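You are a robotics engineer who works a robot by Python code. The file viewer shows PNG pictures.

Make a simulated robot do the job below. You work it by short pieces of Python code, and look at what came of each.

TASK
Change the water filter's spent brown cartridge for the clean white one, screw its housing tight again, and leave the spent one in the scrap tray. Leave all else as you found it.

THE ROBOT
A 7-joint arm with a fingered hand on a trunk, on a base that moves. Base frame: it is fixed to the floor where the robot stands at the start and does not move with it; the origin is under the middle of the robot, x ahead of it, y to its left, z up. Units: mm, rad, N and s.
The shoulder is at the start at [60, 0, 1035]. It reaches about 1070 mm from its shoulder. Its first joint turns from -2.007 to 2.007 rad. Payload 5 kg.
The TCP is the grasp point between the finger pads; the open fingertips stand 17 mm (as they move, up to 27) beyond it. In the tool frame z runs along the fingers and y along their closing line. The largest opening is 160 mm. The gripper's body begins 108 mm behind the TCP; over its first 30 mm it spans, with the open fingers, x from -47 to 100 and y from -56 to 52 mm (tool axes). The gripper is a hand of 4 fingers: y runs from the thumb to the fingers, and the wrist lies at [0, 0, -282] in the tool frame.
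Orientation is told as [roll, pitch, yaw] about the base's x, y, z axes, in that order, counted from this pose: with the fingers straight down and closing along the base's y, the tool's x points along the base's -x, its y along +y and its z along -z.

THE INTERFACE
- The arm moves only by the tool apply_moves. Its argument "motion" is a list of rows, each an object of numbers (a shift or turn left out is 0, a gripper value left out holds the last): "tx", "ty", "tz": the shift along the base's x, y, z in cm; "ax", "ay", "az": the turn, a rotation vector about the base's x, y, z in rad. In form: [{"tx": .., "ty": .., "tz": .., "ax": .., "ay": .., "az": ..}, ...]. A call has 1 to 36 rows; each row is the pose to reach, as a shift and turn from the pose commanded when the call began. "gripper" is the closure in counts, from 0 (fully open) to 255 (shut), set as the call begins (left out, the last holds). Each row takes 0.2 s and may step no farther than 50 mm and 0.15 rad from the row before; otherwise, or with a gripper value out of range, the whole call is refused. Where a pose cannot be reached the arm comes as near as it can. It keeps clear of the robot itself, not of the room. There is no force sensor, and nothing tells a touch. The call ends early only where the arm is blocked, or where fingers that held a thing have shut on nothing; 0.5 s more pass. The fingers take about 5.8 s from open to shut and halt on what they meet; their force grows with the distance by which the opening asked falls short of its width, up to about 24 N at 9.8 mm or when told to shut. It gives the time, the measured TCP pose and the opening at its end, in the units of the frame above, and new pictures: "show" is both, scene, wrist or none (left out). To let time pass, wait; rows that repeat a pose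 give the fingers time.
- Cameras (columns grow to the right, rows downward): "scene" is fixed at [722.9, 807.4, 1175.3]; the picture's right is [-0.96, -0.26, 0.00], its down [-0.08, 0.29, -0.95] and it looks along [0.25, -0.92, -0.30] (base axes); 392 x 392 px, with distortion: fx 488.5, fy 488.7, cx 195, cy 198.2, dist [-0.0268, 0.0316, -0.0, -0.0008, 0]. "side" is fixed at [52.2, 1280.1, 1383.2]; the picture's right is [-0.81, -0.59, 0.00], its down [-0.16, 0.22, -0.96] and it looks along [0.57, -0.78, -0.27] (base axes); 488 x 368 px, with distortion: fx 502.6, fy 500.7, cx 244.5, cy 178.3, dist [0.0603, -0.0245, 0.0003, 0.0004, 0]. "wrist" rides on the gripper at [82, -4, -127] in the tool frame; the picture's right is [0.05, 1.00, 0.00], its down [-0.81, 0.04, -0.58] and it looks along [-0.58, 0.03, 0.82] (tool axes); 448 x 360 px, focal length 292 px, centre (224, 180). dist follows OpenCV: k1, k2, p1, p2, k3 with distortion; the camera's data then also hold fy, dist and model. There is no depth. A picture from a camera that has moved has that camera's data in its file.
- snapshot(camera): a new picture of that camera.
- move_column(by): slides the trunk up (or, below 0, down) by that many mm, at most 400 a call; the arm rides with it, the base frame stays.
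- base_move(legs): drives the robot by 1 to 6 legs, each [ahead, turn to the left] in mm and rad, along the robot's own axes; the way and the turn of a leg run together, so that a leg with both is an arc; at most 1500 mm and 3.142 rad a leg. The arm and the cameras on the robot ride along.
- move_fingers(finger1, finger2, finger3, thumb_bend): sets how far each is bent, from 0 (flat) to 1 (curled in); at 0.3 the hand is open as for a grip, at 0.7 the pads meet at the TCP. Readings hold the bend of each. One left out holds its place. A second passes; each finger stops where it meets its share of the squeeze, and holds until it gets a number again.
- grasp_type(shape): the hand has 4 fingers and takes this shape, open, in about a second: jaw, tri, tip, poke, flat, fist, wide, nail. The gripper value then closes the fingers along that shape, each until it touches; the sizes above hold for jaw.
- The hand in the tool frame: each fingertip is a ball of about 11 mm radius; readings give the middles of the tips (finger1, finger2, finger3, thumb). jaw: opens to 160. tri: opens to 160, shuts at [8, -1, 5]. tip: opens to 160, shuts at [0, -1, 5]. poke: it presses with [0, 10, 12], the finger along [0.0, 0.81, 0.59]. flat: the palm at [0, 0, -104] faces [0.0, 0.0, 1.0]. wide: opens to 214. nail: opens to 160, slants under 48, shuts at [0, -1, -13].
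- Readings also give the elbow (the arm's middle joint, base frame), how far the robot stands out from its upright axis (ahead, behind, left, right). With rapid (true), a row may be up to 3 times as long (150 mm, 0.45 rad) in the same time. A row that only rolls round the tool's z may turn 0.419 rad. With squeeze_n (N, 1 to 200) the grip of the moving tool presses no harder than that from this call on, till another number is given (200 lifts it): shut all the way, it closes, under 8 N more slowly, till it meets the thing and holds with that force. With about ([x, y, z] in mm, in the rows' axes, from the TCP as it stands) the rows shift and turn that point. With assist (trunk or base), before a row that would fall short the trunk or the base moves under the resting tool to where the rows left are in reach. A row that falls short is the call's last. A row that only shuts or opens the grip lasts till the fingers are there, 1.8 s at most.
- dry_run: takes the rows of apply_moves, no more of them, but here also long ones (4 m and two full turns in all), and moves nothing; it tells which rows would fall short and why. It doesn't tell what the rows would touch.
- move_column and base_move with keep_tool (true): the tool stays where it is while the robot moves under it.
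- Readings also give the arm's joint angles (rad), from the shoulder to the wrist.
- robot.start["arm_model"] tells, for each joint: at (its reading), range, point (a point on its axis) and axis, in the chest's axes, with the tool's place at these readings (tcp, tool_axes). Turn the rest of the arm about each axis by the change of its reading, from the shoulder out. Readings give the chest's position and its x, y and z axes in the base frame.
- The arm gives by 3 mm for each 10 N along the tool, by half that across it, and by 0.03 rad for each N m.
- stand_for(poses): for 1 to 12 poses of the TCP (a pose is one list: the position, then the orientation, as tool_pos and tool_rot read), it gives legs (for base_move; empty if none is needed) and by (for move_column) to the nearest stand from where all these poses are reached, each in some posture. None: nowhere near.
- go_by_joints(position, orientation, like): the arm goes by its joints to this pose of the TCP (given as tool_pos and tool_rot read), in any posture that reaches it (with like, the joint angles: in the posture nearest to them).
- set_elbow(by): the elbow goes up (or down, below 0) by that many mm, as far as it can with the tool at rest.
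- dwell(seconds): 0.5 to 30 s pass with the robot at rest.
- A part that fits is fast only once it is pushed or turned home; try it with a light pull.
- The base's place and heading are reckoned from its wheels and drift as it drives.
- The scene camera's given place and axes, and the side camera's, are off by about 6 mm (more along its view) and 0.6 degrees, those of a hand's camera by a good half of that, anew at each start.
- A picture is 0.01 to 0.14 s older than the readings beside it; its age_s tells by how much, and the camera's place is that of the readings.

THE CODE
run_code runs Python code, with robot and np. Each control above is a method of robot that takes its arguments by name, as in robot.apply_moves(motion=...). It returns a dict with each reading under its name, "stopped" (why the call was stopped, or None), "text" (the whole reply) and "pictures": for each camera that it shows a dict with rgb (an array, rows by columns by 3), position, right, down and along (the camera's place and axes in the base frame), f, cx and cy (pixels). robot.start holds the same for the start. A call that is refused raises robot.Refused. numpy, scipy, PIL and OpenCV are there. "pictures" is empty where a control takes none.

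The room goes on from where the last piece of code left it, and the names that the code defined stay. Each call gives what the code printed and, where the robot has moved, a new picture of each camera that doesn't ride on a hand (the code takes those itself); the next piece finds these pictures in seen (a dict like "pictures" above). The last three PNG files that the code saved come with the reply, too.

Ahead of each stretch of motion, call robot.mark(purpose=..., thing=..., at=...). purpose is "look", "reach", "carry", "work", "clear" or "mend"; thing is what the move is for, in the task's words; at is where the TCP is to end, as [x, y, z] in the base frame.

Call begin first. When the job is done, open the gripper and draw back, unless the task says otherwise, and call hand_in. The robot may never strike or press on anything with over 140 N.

Request:
begin()

```text
The code runs in /workdir/runs/start0.
time: 0.0
tool_pos: [482.7, -254.9, 1002.1]
tool_rot: [0.001, 0.0, -0.001]
finger_gap: 160.0
shape: jaw
bend: [0.3, 0.3, 0.3, 0.3]
fingertips: [[29.5, 90.1, 6.9], [0.7, 90.1, 7.1], [-29.6, 90.0, 6.5], [0.3, -92.5, 4.3]]
joint angles: [0.611, 0.204, 0.075, 1.784, -0.401, 1.363, -2.485]
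elbow: [159.2, -63.6, 1403.8]
trunk travel left (down, up): [-644.0, 346.0]
robot x, y, heading: [1.4, -3.1, -0.002]
stands out: [548.0, 302.0, 345.0, 363.0]
chest position: [-1.1, 0.5, 1035.1]
chest axes: [[1.0, 0.0, 0.0], [0.0, 1.0, 0.0], [0.0, 0.0, 1.0]]
at 0 s; pictures: scene, side
```

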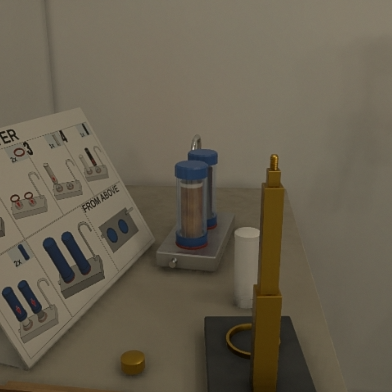

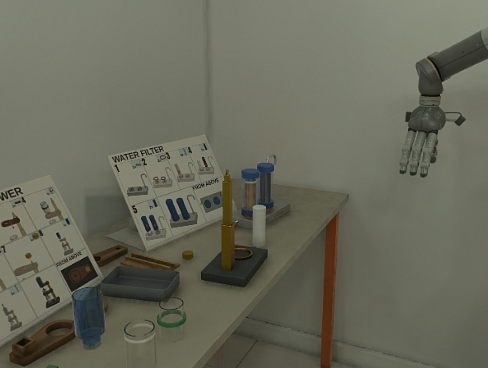

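```python
from PIL import Image
import cv2
print(robot.start.keys())
print(robot.start['arm_model'])
P={}
for c in ['scene','side','wrist']:
    r=robot.snapshot(camera=c)
    p=r['pictures'][c]; P[c]=p
    print(c,{k:v for k,v in p.items() if k!='rgb'})
    im=Image.fromarray(np.array(p['rgb'],dtype=np.uint8)); im.resize((im.width*3,im.height*3),Image.LANCZOS).save(c+'.png')
```

```text
dict_keys(['stopped', 'text', 'time', 'tool_pos', 'tool_rot', 'finger_gap', 'shape', 'bend', 'fingertips', 'joint angles', 'elbow', 'trunk travel left (down, up)', 'robot x, y, heading', 'stands out', 'chest position', 'chest axes', 'pictures', 'arm_model'])
{'at': [0.61017, 0.2042, 0.07592, 1.78303, -0.40143, 1.3638, -2.48587], 'range': [[-1.95477, 1.95477], [-0.31416, 2.70526], [-2.56563, 2.56563], [0.03491, 2.56563], [-2.86234, 2.86234], [-2.86234, 2.86234], [-3.00197, 3.00197]], 'point': [[60.0, 0.0, -99.9], [60.0, 0.0, 0.1], [79.2, -13.5, 113.7], [157.6, -64.6, 370.9], [270.4, -131.3, 356.3], [481.5, -254.7, 248.3], [481.6, -254.7, 178.3]], 'axis': [[0.0, 0.0, -1.0], [0.573, 0.8196, 0.0], [0.1662, -0.1162, 0.9792], [0.5105, 0.8597, 0.0154], [0.7897, -0.4617, -0.4039], [0.6868, 0.5282, -0.4992], [0.0008, 0.0007, -1.0]], 'slides': [False, False, False, False, False, False, False], 'tcp': [481.7, -254.5, -33.4], 'tool_axes': [[-1.0, 0.0001, -0.0008], [0.0001, 1.0, 0.0007], [0.0008, 0.0007, -1.0]]}
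scene {'position': array([ 722.9,  807.4, 1175.3]), 'right': array([-0.9647, -0.2635,  0.    ]), 'down': array([-0.08  ,  0.2927, -0.9528]), 'along': array([ 0.2511, -0.9192, -0.3034]), 'f': 488.5, 'cx': 195.0, 'cy': 198.2, 'fy': 488.7, 'dist': array([-0.0268,  0.0316, -0.    , -0.0008,  0.    ]), 'model': 'radial', 'age_s': 0.118}
side {'position': array([  52.2, 1280.1, 1383.2]), 'right': array([-0.8065, -0.5913,  0.    ]), 'down': array([-0.1613,  0.22  , -0.9621]), 'along': array([ 0.5689, -0.7759, -0.2728]), 'f': 502.6, 'cx': 244.5, 'cy': 178.3, 'fy': 500.7, 'dist': array([ 0.0603, -0.0245,  0.0003,  0.0004,  0.    ]), 'model': 'radial', 'age_s': 0.093}
wrist {'position': array([ 400.1, -260.1, 1128.4]), 'right': array([-5.140e-02,  9.987e-01,  5.000e-04]), 'down': array([0.8153, 0.0416, 0.5776]), 'along': array([ 0.5768,  0.03  , -0.8163]), 'f': 292.5, 'cx': 224.0, 'cy': 180.0, 'age_s': 0.029}
at 0 s; pictures: scene.png, side.png, wrist.png
```

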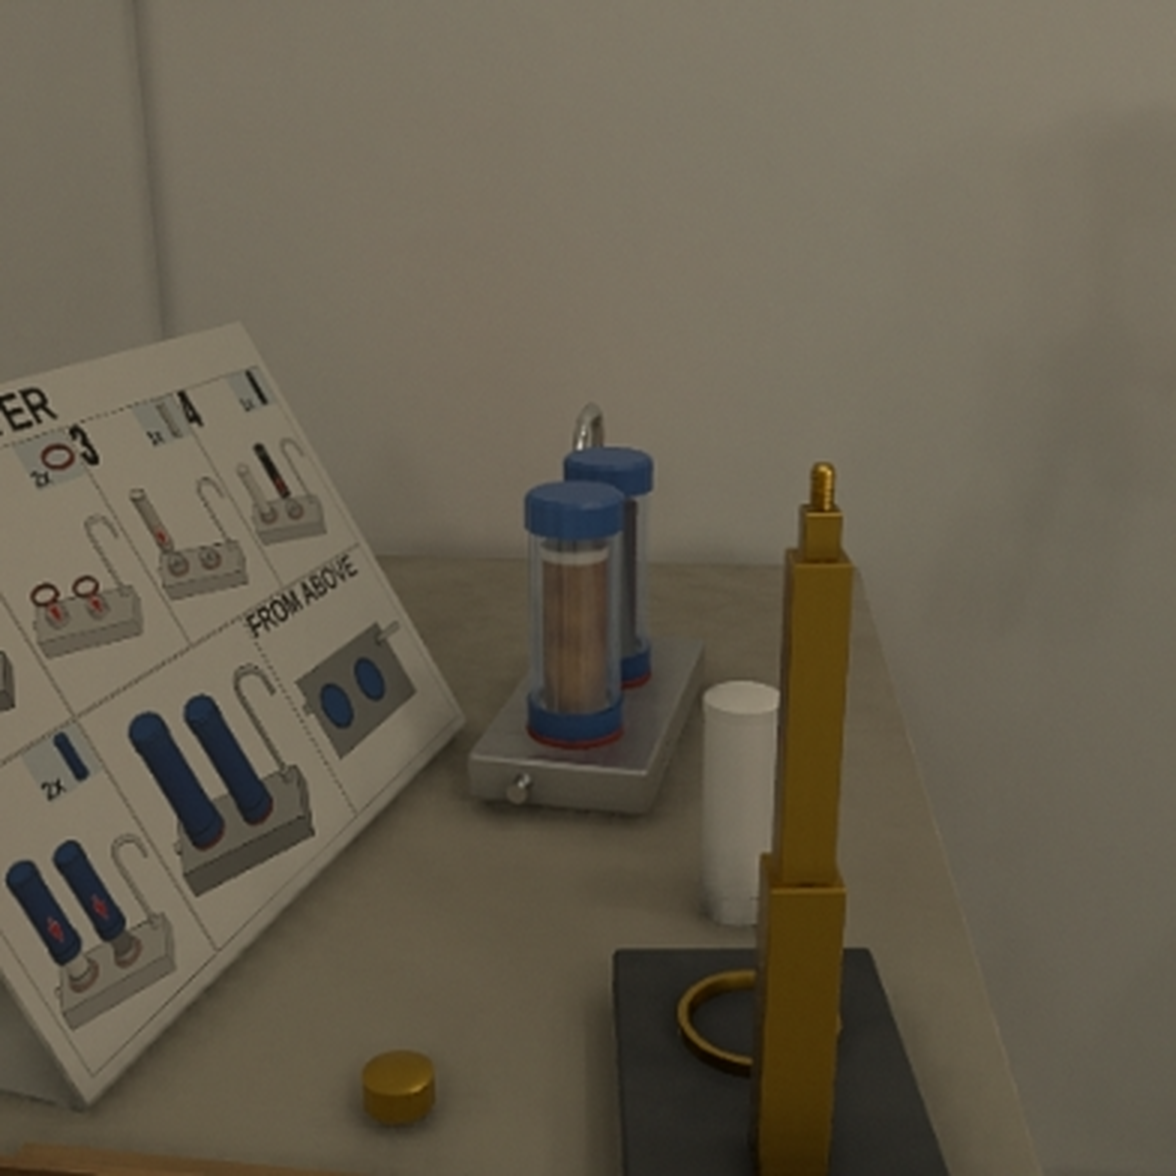

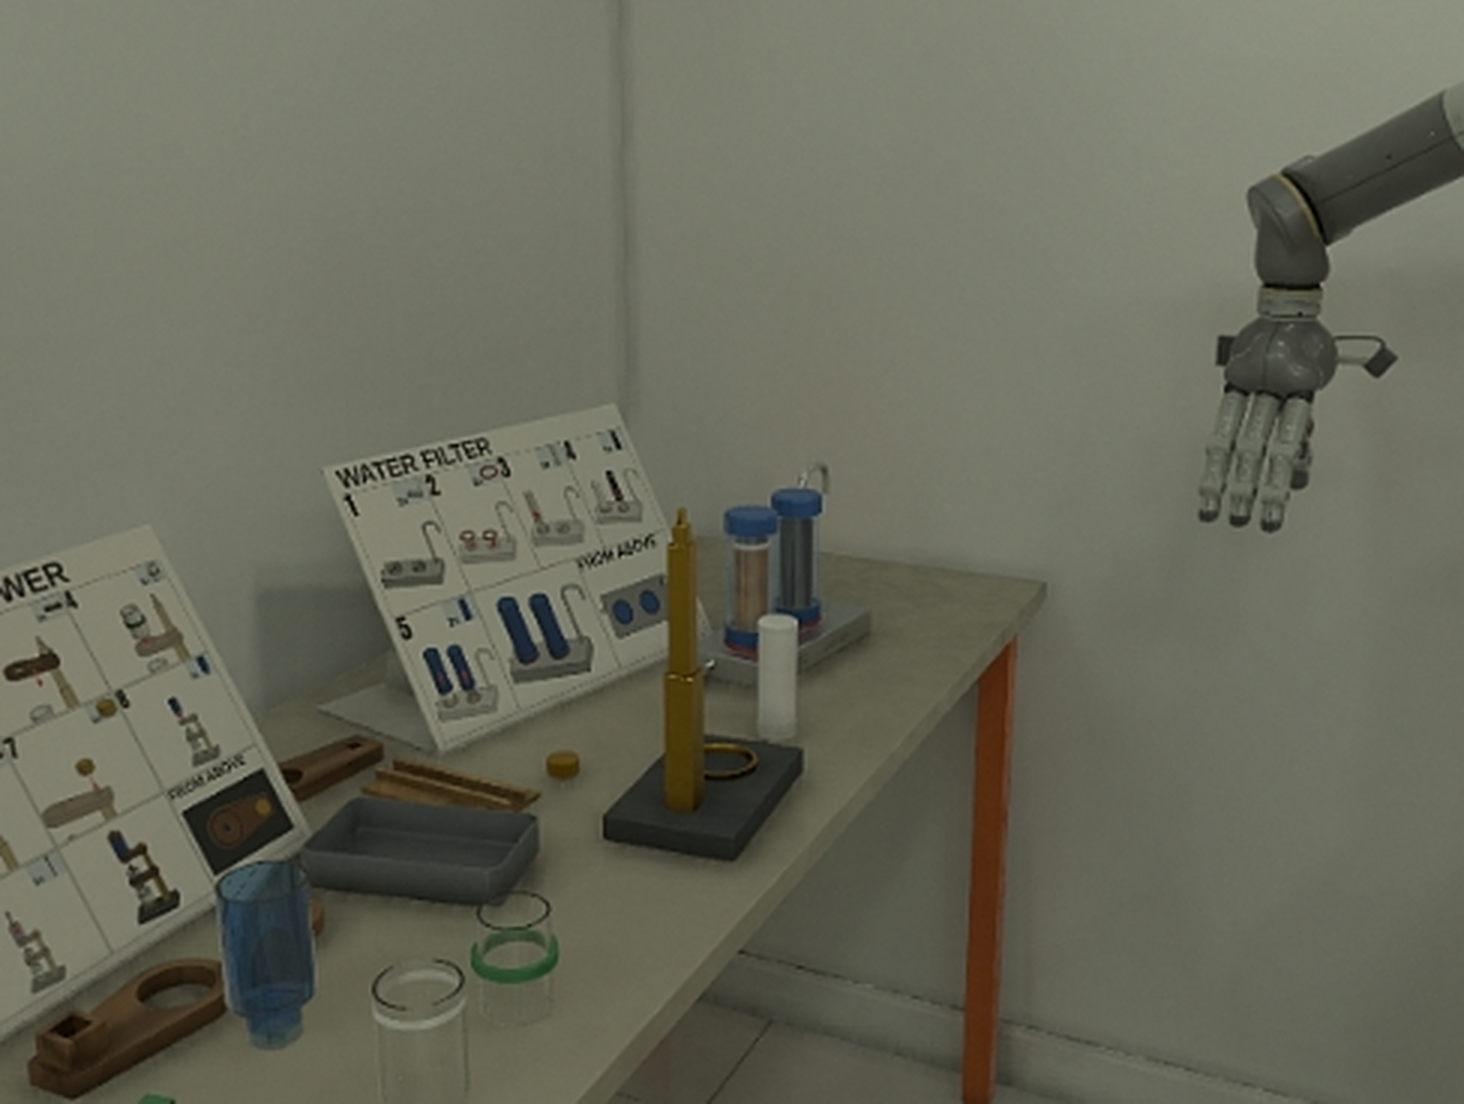

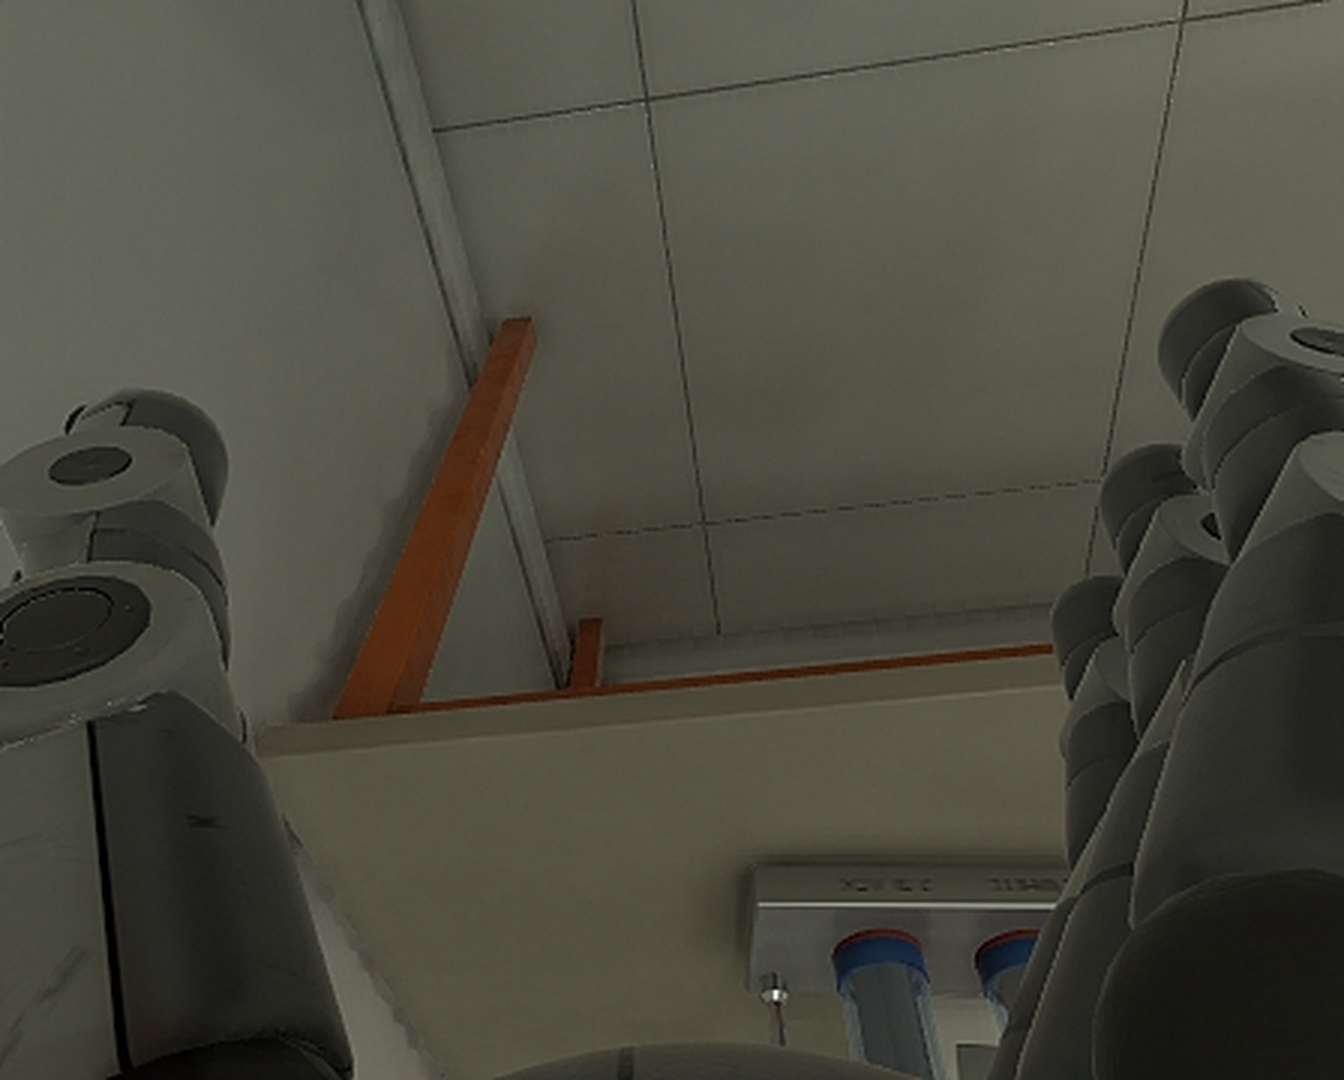

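```python
def avg(c,n=6):
    L=[robot.snapshot(camera=c)['pictures'][c] for i in range(n)]
    p=dict(L[-1]); p['rgb']=np.mean([np.array(l['rgb'],float) for l in L],0); return p
def crop(p,box,s,name,gain=1.5,grid=10,pts=None):
    from PIL import ImageDraw
    a=np.clip(np.array(p['rgb'],float)*gain,0,255).astype(np.uint8)
    im=Image.fromarray(a).crop(box); im=im.resize((im.width*s,im.height*s),Image.BICUBIC)
    d=ImageDraw.Draw(im)
    if grid:
        for u in range((box[0]//grid+1)*grid,box[2],grid):
            x=(u-box[0]+.5)*s; d.line([x,0,x,8],fill=(255,255,0)); d.text((x+2,8),str(u),fill=(255,255,0))
        for v in range((box[1]//grid+1)*grid,box[3],grid):
            y=(v-box[1]+.5)*s; d.line([0,y,8,y],fill=(255,255,0)); d.text((10,y-5),str(v),fill=(255,255,0))
    if pts is not None:
        for q in pts:
            x=(q[0]-box[0]+.5)*s;y=(q[1]-box[1]+.5)*s; d.ellipse([x-1,y-1,x+1,y+1],fill=(0,255,0))
    im.save(name)
def KD(p):
    return np.array([[p['f'],0,p['cx']],[0,p.get('fy',p['f']),p['cy']],[0,0,1.]]),np.array(p.get('dist',np.zeros(5)),float)
def RR(p): return np.array([p['right'],p['down'],p['along']],float)
def ray(p,u,v):
    K,D=KD(p); x=cv2.undistortPoints(np.array([[[u,v]]],float),K,D)[0,0]
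    d=RR(p).T@np.array([x[0],x[1],1]); return np.array(p['position'],float),d/np.linalg.norm(d)
def proj(p,X):
    K,D=KD(p); X=np.atleast_2d(np.array(X,float)); Y=(X-p['position'])@RR(p).T
    return cv2.projectPoints(Y,np.zeros(3),np.zeros(3),K,D)[0][:,0]
def tri(*obs):
    A=np.zeros((3,3));b=np.zeros(3);R=[ray(*o) for o in obs]
    for o,d in R:
        M=np.eye(3)-np.outer(d,d);A+=M;b+=M@o
    X=np.linalg.solve(A,b); return X.round(1),[round(np.linalg.norm(np.cross(X-o,d)),1) for o,d in R]
def onz(p,u,v,z):
    o,d=ray(p,u,v); return (o+d*(z-o[2])/d[2]).round(1)
S0=avg('scene');D0=avg('side');W0=avg('wrist',2)
crop(S0,(140,120,300,320),6,'a.png');crop(D0,(190,140,310,300),8,'b.png');crop(D0,(90,125,250,310),7,'c.png')
print(robot.snapshot(camera='scene')['time'])
```

```text
Traceback (most recent call last):
  File "code2", line 37, in <module>
    print(robot.snapshot(camera='scene')['time'])
          ~~~~~~~~~~~~~~~~~~~~~~~~~~~~~~^^^^^^^^
KeyError: 'time'
at 0 s; pictures: a.png, b.png, c.png
```

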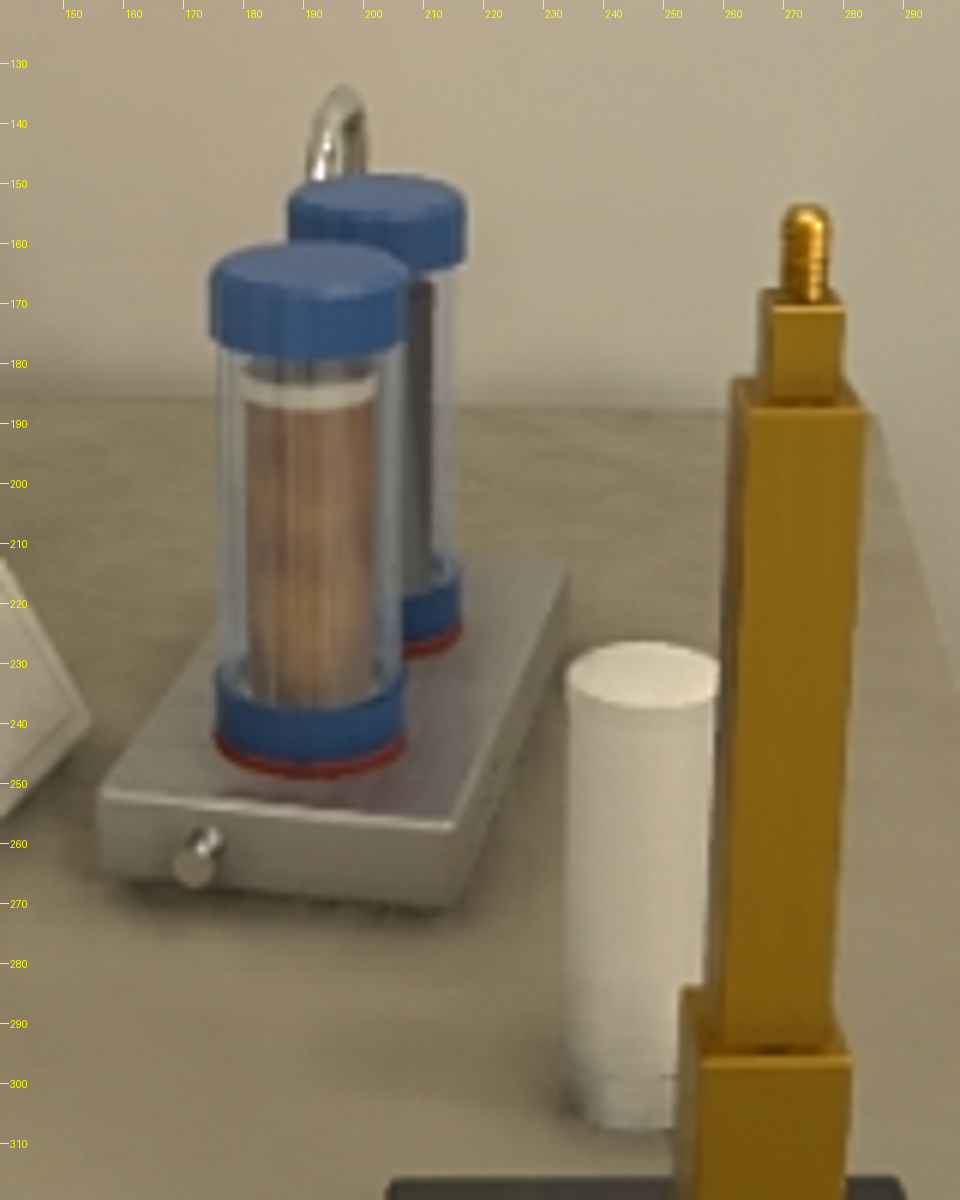

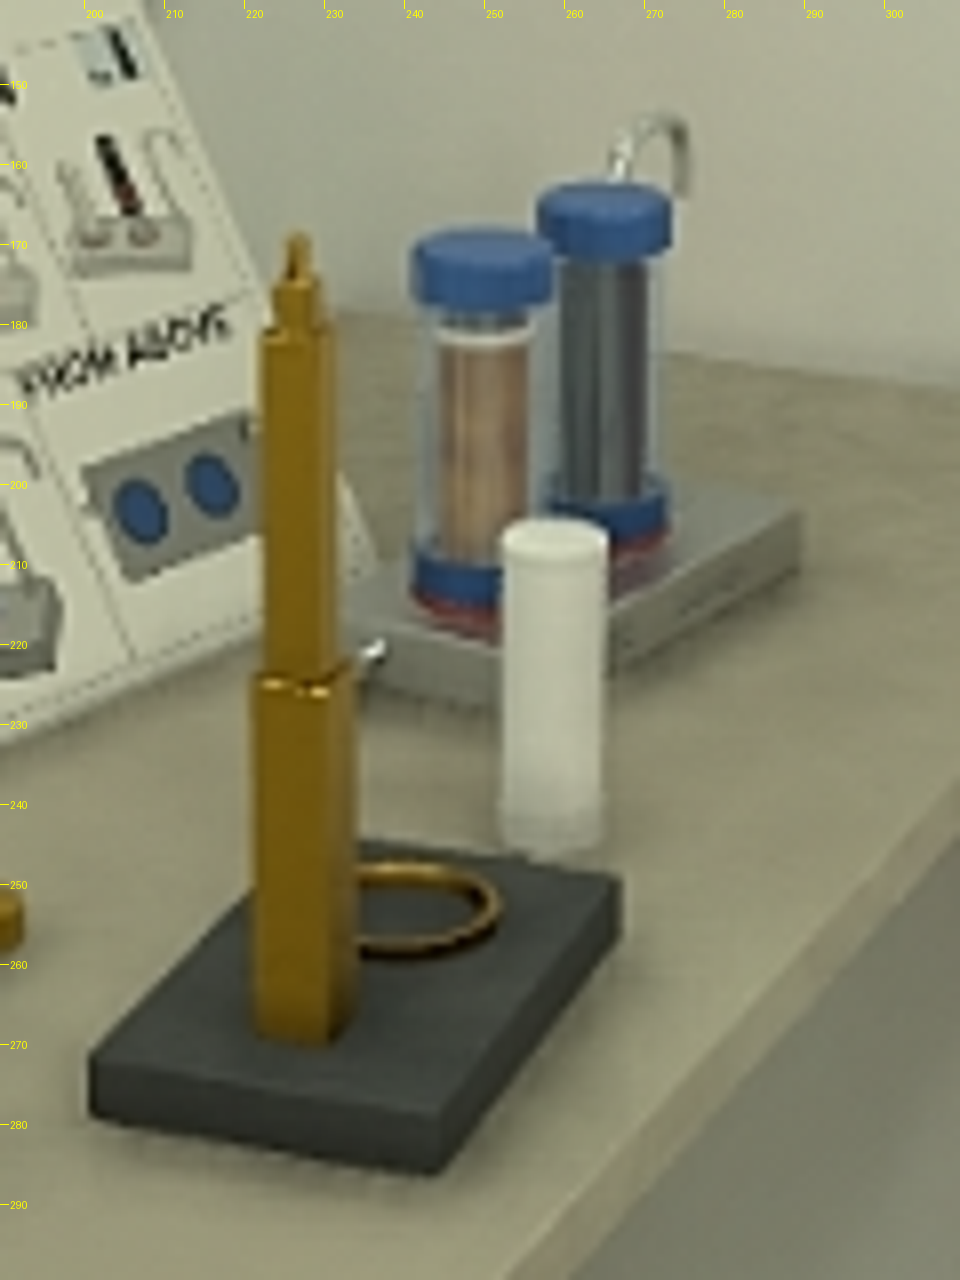

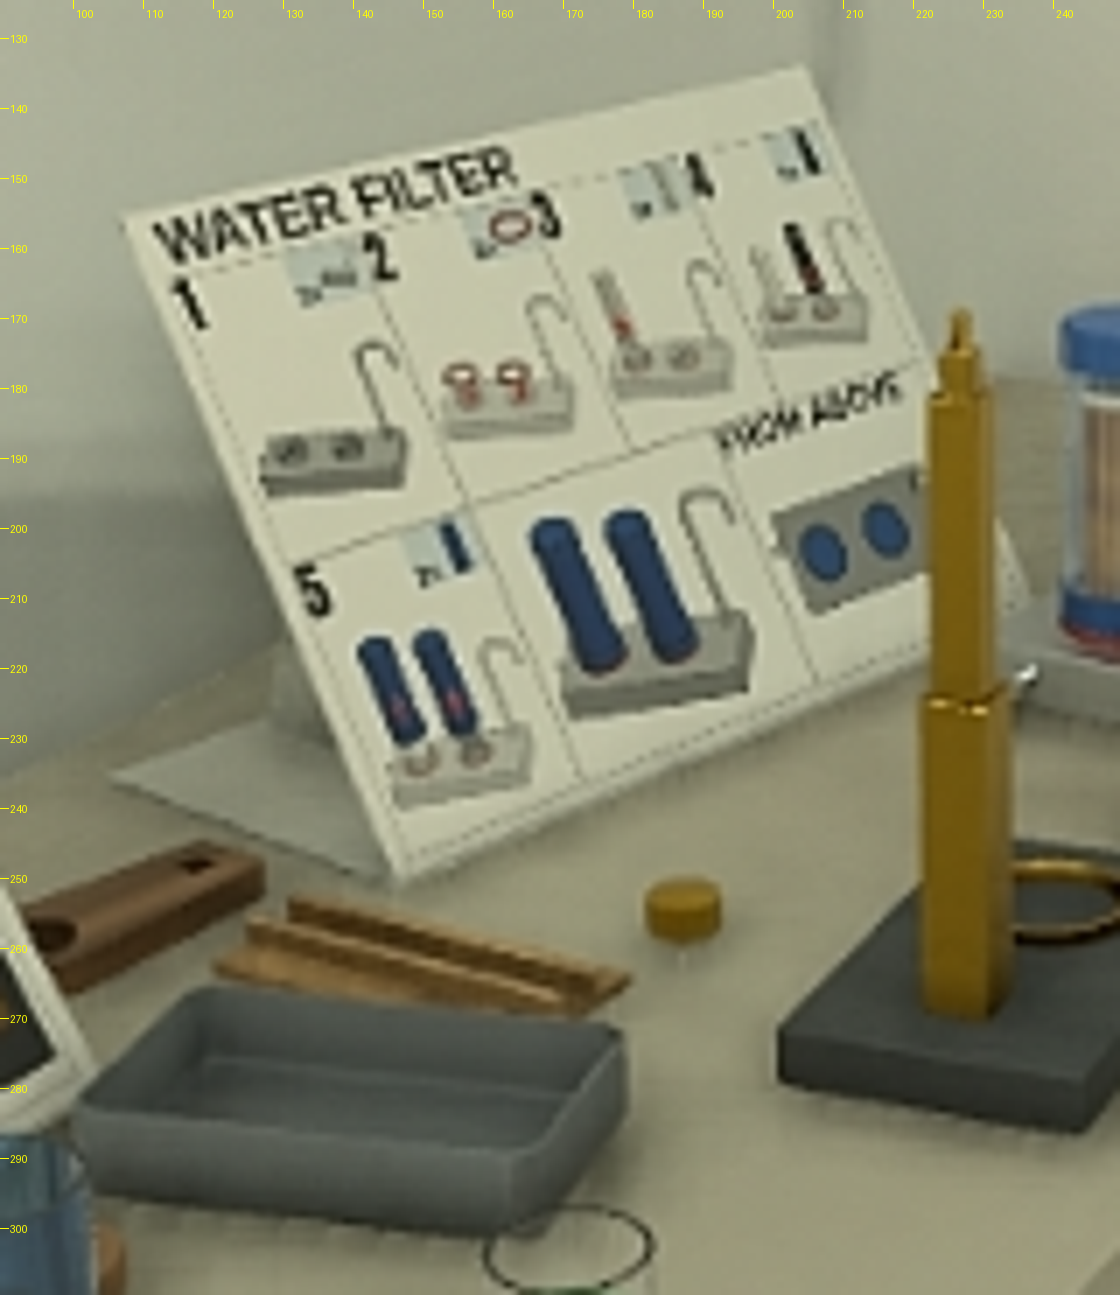

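```python
T={'A':((191,163.8),(249.9,170.5)),'B':((202.3,152.3),(265,164.5)),'white':((247,232),(258.9,206.6)),'post':((273.8,153.5),(226.8,168.5)),
'basefar':((234.5,213.2),(289.8,203.3)),'knob':((132.5,356.8),(187.2,252.1)),'bTR':((79.5,106.8),(204.2,133.8)),'bBL':((29.5,367.5),(146.6,250.9)),'bBR':((154.8,239.5),(237.4,210.2)),'tab':((284.8,188.2),(348.5,193.5)),'spout':((196.8,133.8),(272.5,153.8)),'slab':((290,316),(267.4,249.2))}
for k,(a,b) in T.items(): print(k,tri((S0,*a),(D0,*b)))
print('wrist basefar',tri((S0,234.5,213.2),(D0,289.8,203.3),(W0,756/3-.5,904/3-.5)))
print('wrist tab',tri((S0,284.8,188.2),(D0,348.5,193.5),(W0,245/3-.5,759/3-.5)))
crop(W0,(230,270,380,360),8,'a.png',gain=2)
crop(D0,(0,220,280,368),5,'b.png',gain=1.7)
crop(S0,(0,100,165,380),5,'c.png',gain=1.7)
```

```text
A (array([938.3,  43.1, 980. ]), [np.float64(2.6), np.float64(2.6)])
B (array([941.9, -46.5, 980.5]), [np.float64(2.6), np.float64(2.6)])
white (array([822.8, 159. , 915.1]), [np.float64(1.7), np.float64(1.7)])
post (array([ 767.7,  375.2, 1080.7]), [np.float64(0.1), np.float64(0.1)])
basefar (array([ 895.1, -133.4,  834.2]), [np.float64(4.9), np.float64(4.9)])
knob (array([926.7, 349.1, 816. ]), [np.float64(2.9), np.float64(2.9)])
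bTR (array([1159.4,    2.1, 1064.1]), [np.float64(1.0), np.float64(1.0)])
bBL (array([1047.3,  384. ,  801.1]), [np.float64(4.0), np.float64(4.0)])
bBR (array([1025.3,   -7.1,  814.8]), [np.float64(2.0), np.float64(2.0)])
tab (array([ 818.5, -437.5,  806.9]), [np.float64(5.3), np.float64(5.3)])
spout (array([ 979. , -147.1,  994.2]), [np.float64(4.1), np.float64(4.1)])
slab (array([751.7, 219. , 823.6]), [np.float64(2.3), np.float64(2.3)])
wrist basefar (array([ 909.9, -179.3,  814. ]), [np.float64(10.1), np.float64(11.4), np.float64(8.4)])
wrist tab (array([ 827. , -490. ,  786.6]), [np.float64(10.7), np.float64(13.7), np.float64(12.4)])
at 0 s; pictures: a.png, b.png, c.png
```

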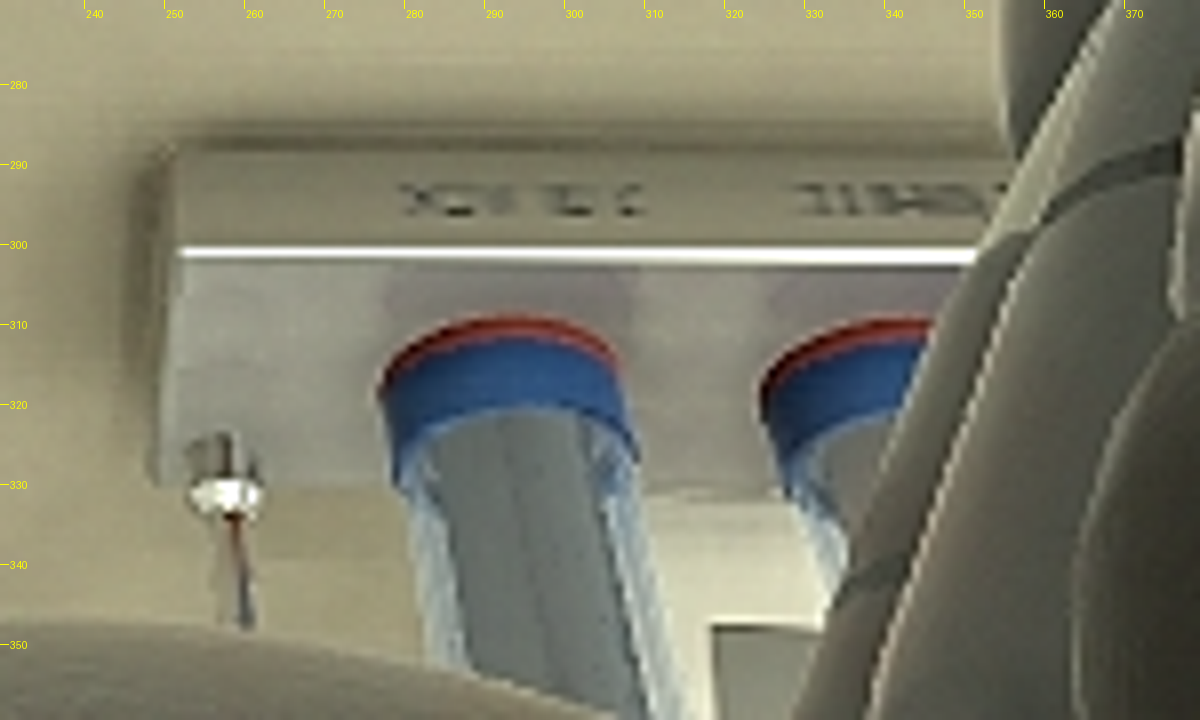

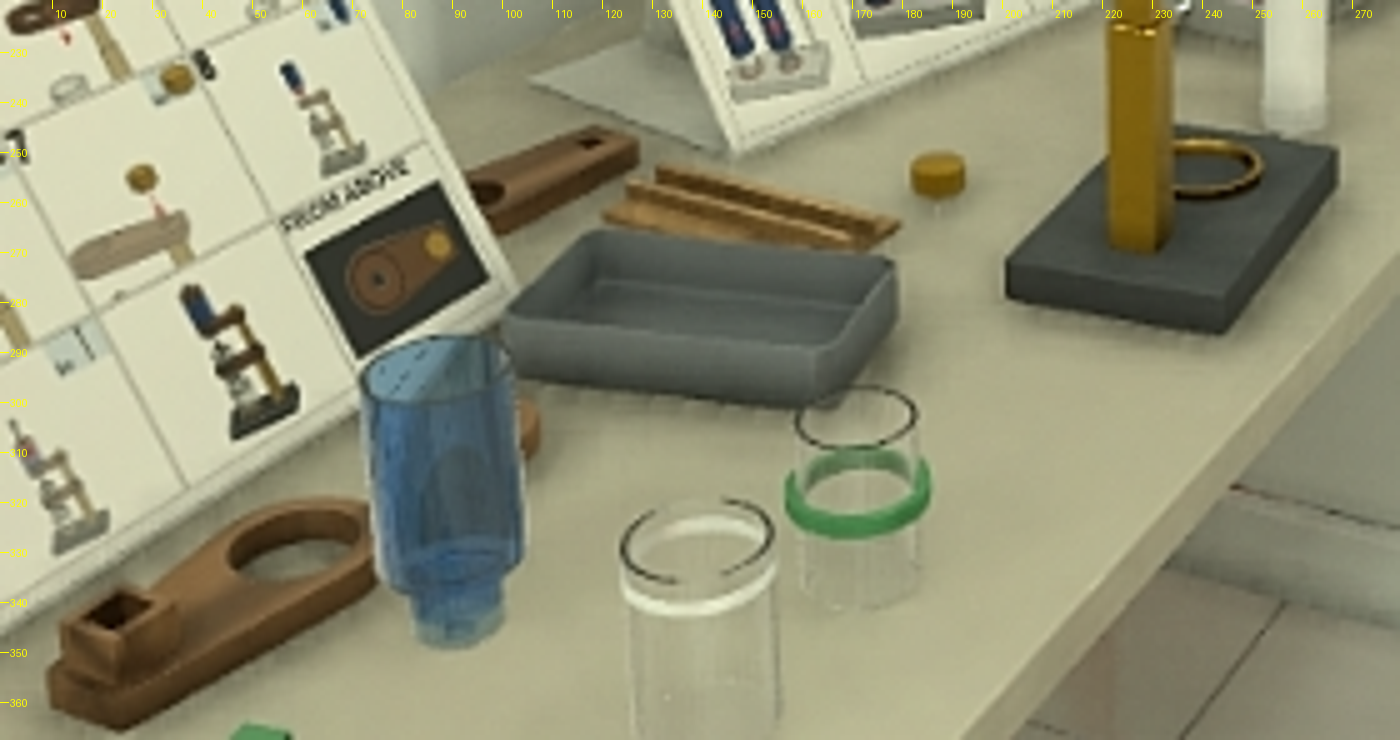

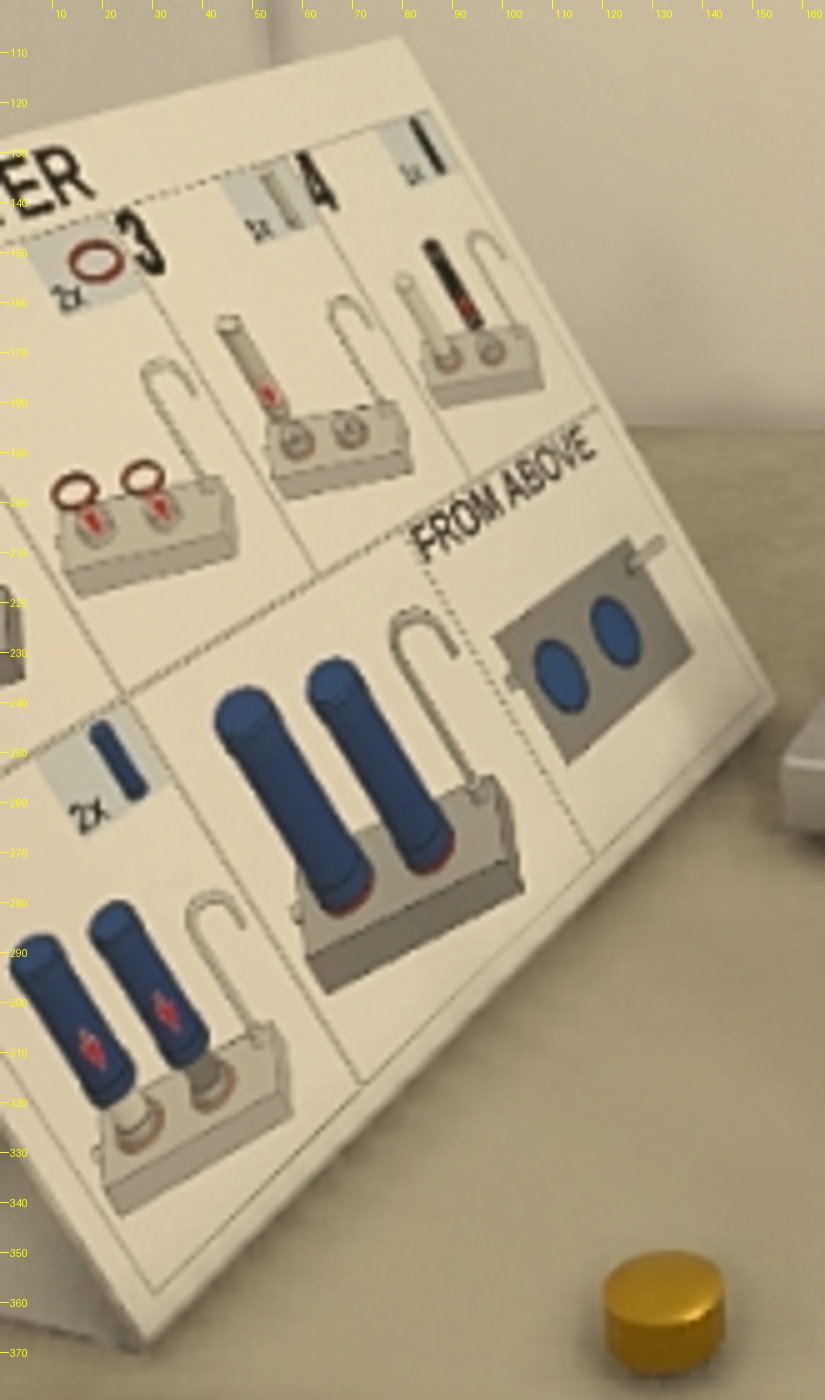

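```python
from scipy.spatial.transform import Rotation as Ro
R0=np.diag([-1.,1,-1])
def Rtool(rot): return Ro.from_euler('xyz',rot).as_matrix()@R0
def tips(r): return np.array(r['tool_pos'])+np.array(r['fingertips'])@Rtool(r['tool_rot']).T
tp=tips(robot.start);print(tp,proj(D0,tp))
crop(D0,(385,90,475,190),10,'a.png',pts=proj(D0,tp))
crop(W0,(0,60,448,260),3,'b.png',gain=2,grid=20,pts=proj(W0,tp));print(proj(W0,tp))
crop(D0,(270,170,370,260),10,'c.png')
```

```text
[[ 453.29012159 -164.76369011  995.29010343]
 [ 482.09010739 -164.7922901   995.09010353]
 [ 512.38999164 -164.92319     995.69000323]
 [ 482.30750451 -347.3953075   997.70750217]] [[429.34089238 175.07455759]
 [419.14587984 173.58313545]
 [408.72204763 171.77995679]
 [437.99837563 160.6149568 ]]
[[414.09065126 119.21091976]
 [391.25642626 168.61356158]
 [372.30691103 211.34549177]
 [ 47.37426521 156.64426448]]
at 0 s; pictures: a.png, b.png, c.png
```

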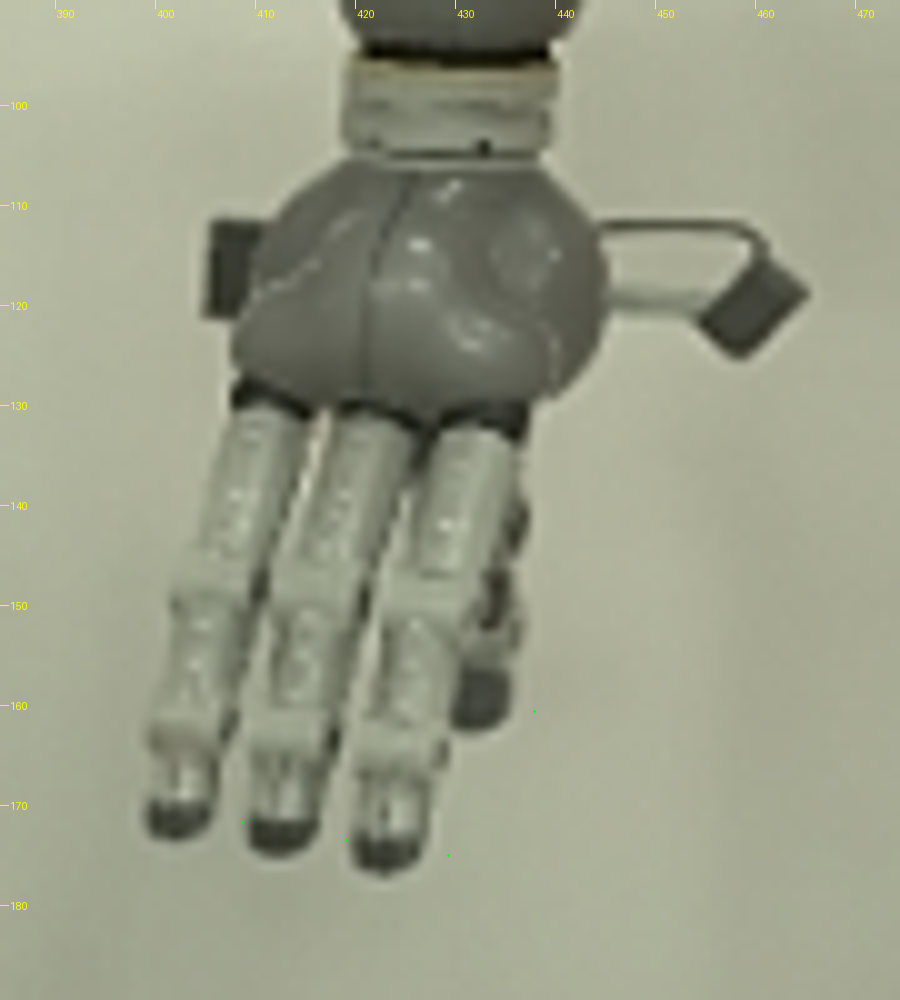

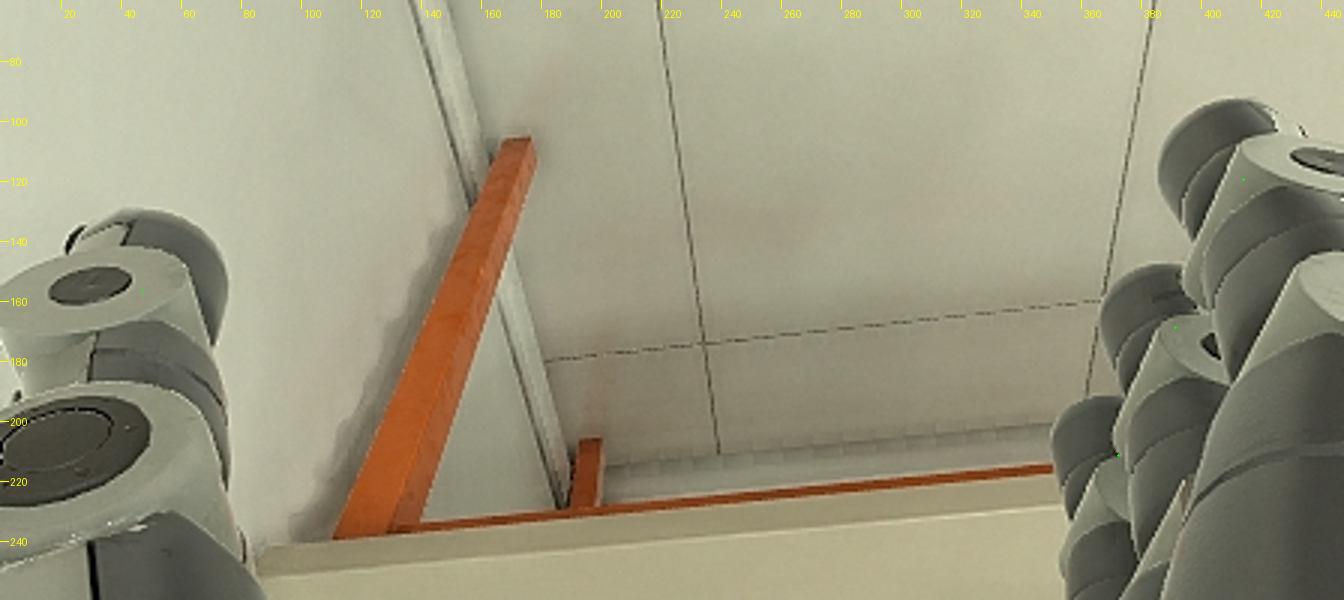

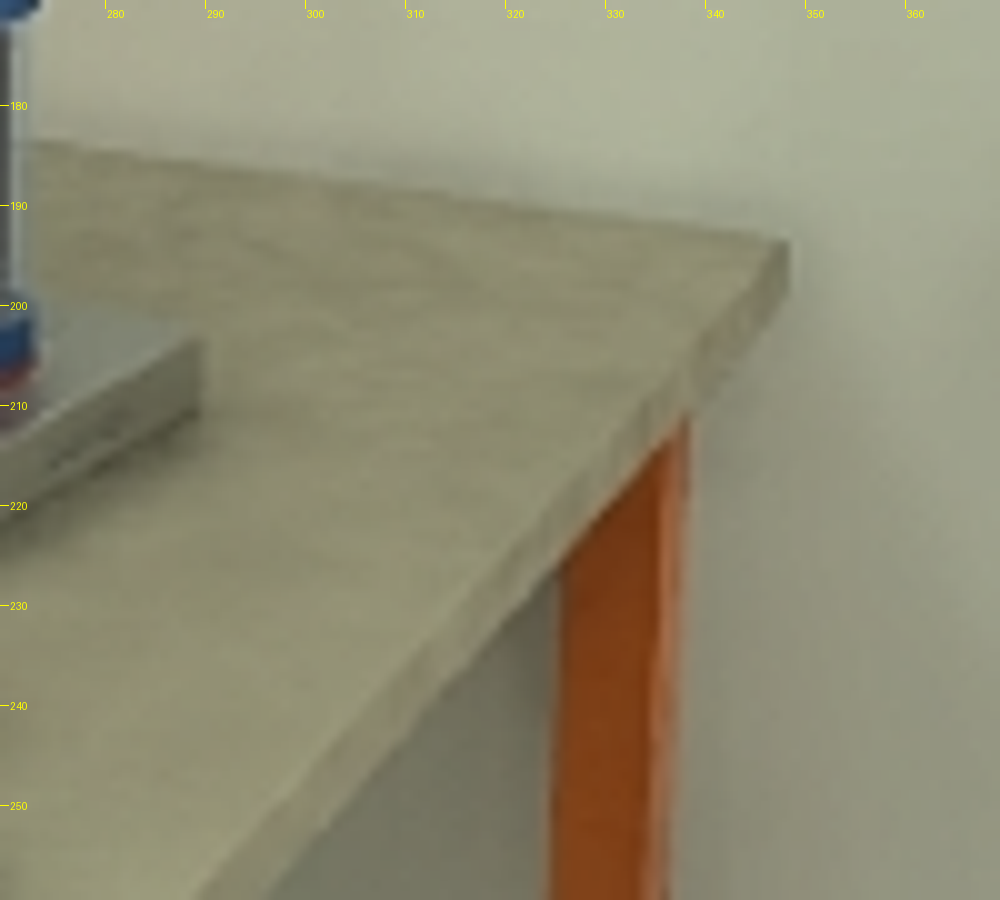

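```python
from scipy.optimize import least_squares
np.set_printoptions(suppress=True,precision=3,linewidth=160)
def adj(p,x):
    q=dict(p);R=Ro.from_rotvec(x[3:6]).as_matrix()
    q['position']=np.array(p['position'])+x[:3]
    for k in['right','down','along']:q[k]=R@np.array(p[k])
    return q
T['tab']=((284.8,188.2),(348.3,193.5))
obs={k:[('S',a),('D',b)] for k,(a,b) in T.items() if k not in('spout','bBR')}
obs['basefar'].append(('W',(251.5,300.8)));obs['tab'].append(('W',(80.5,252.3)))
obs['Abot']=[('S',(191.5,243)),('W',(340.5,318.5))]
obs['Bbot']=[('S',(202,224)),('D',(265,206)),('W',(292,318))]
names=list(obs)
tipD=np.array([(423,173.3),(412.7,171.5),(402.2,169.8),(432.3,159.3)])
C0={'S':S0,'D':D0,'W':W0}
X0=np.array([tri(*[(C0[c],*uv) for c,uv in obs[n]])[0] for n in names])
def res(x):
    C={c:adj(C0[c],x[6*i:6*i+6]) for i,c in enumerate('SDW')};X=dict(zip(names,x[18:].reshape(-1,3)))
    r=[x[:18]/np.array(([6]*3+[.008]*3)*2+[3]*3+[.005]*3)]
    for n in names:
        for c,uv in obs[n]: r.append((proj(C[c],X[n])[0]-uv)/.6)
    r.append((proj(C['D'],tp)-tipD).ravel()/.8)
    r.append((X['A']-X['Abot'])[:2]);r.append((X['B']-X['Bbot'])[:2]);r.append([X['A'][2]-X['B'][2],(X['tab'][2]-X['bBL'][2])/3])
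    return np.concatenate(r)
sol=least_squares(res,np.r_[np.zeros(18),X0.ravel()],x_scale='jac');print(sol.cost,sol.x[:18].reshape(3,6))
XX=dict(zip(names,sol.x[18:].reshape(-1,3)))
for n in names:print(n,XX[n].round(1))
S1=adj(S0,sol.x[:6]);D1=adj(D0,sol.x[6:12]);W1=adj(W0,sol.x[12:18])
zt=XX['tab'][2]
print('tray',[onz(D1,*uv,zt+35) for uv in[(99,282.5),(117,265),(179,271),(164,290)]])
print('edge',onz(D1,191,367,zt),onz(D1,289,259,zt),onz(S1,345,391,zt))
print('slab',[onz(D1,*uv,XX['slab'][2]) for uv in[(200.5,271.5),(244,278),(267.4,249.2)]],onz(S1,204.5,316,XX['slab'][2]))
print('base',[onz(S1,*uv,XX['basefar'][2]) for uv in[(215.3,257),(156.2,251.2)]])
print('glass',onz(D1,171,337,zt),onz(D1,91,344,zt),'board2',onz(D1,104,279,zt),onz(D1,50,175,XX['bTR'][2]))
print('white bottom',onz(S1,245.5,301,zt),onz(D1,258.5,243,zt))
```

```text
5.93118747232516 [[ 0.674 -6.803 -0.689  0.012  0.002 -0.002]
 [-4.448  3.422 -2.076 -0.     0.002 -0.009]
 [ 0.658  0.699  0.501 -0.003 -0.001  0.004]]
A [947.7   1.9 962.1]
B [952.  -94.3 961.7]
white [825.7 129.3 897.7]
post [ 769.1  353.7 1071.1]
basefar [ 901.8 -180.5  810.1]
knob [933.4 325.6 796.6]
bTR [1186.9  -56.4 1045.9]
bBL [1059.7  359.   779.8]
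tab [ 820.3 -492.9  779.6]
slab [751.3 195.5 805.9]
Abot [947.6   1.9 812.6]
Bbot [951.9 -94.4 812.8]
tray [array([959.5, 604.3, 814.6]), array([998.6, 516.9, 814.6]), array([846.9, 450.4, 814.6]), array([808.5, 541.8, 814.6])]
edge [605.1 679.  779.6] [699.  164.5 779.6] [677.1 300.4 779.6]
slab [array([813.3, 408.1, 805.9]), array([703.8, 372.4, 805.9]), array([752. , 193.9, 805.9])] [866.2 226.2 805.9]
base [array([892.5,  44.7, 810.1]), array([999.9,  48.4, 810.1])]
glass [703.2 630.3 779.6] [817.4 740.4 779.6] board2 [1020.8  542.8  779.6] [1140.1  586.2 1045.9]
white bottom [824.7 126.5 779.6] [830.8 121.8 779.6]
at 0 s; pictures: none, as the robot has not moved
```

```python
LOG=[]
def show(r):
    global last
    last=r;LOG.append(r)
    for k in['stopped','time','tool_pos','tool_rot','finger_gap','bend','fingertips','joint angles','elbow','robot x, y, heading','chest position']:print(k,r.get(k))
WS=[]
def wshot(name='w.png',gain=1.7,n=3):
    p=avg('wrist',n);p['tp']=np.array(last['tool_pos']);p['tr']=np.array(last['tool_rot']);p['tips']=np.array(last['fingertips']);WS.append(p)
    crop(p,(0,0,448,360),3,name,gain=gain,grid=20);print('wrist idx',len(WS)-1);return p
robot.mark(purpose='reach',thing='housing of the brown cartridge',at=[948,2,955])
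r=robot.move_column(by=150);print(r['stopped'],r['tool_pos'])
r=robot.base_move(legs=[[345,0.36]]);show(r);print(r['stands out'])
wshot();
```

```text
None [481.6, -255.6, 1150.9]
stopped None
time 4.6
tool_pos [868.4, -17.6, 1153.2]
tool_rot [0.0, 0.0, 0.343]
finger_gap 160.0
bend [0.3, 0.3, 0.3, 0.3]
fingertips [[30.4, 89.9, 5.8], [0.7, 90.2, 5.9], [-29.8, 89.7, 5.7], [0.3, -92.5, 4.3]]
joint angles [0.607, 0.204, 0.073, 1.782, -0.401, 1.367, -2.487]
elbow [501.1, 56.6, 1555.3]
robot x, y, heading [329.8, 61.7, 0.346]
chest position [327.5, 58.9, 1186.0]
[547.0, 302.0, 345.0, 363.0]
wrist idx 0
at 5 s; pictures: scene, side, w.png
```

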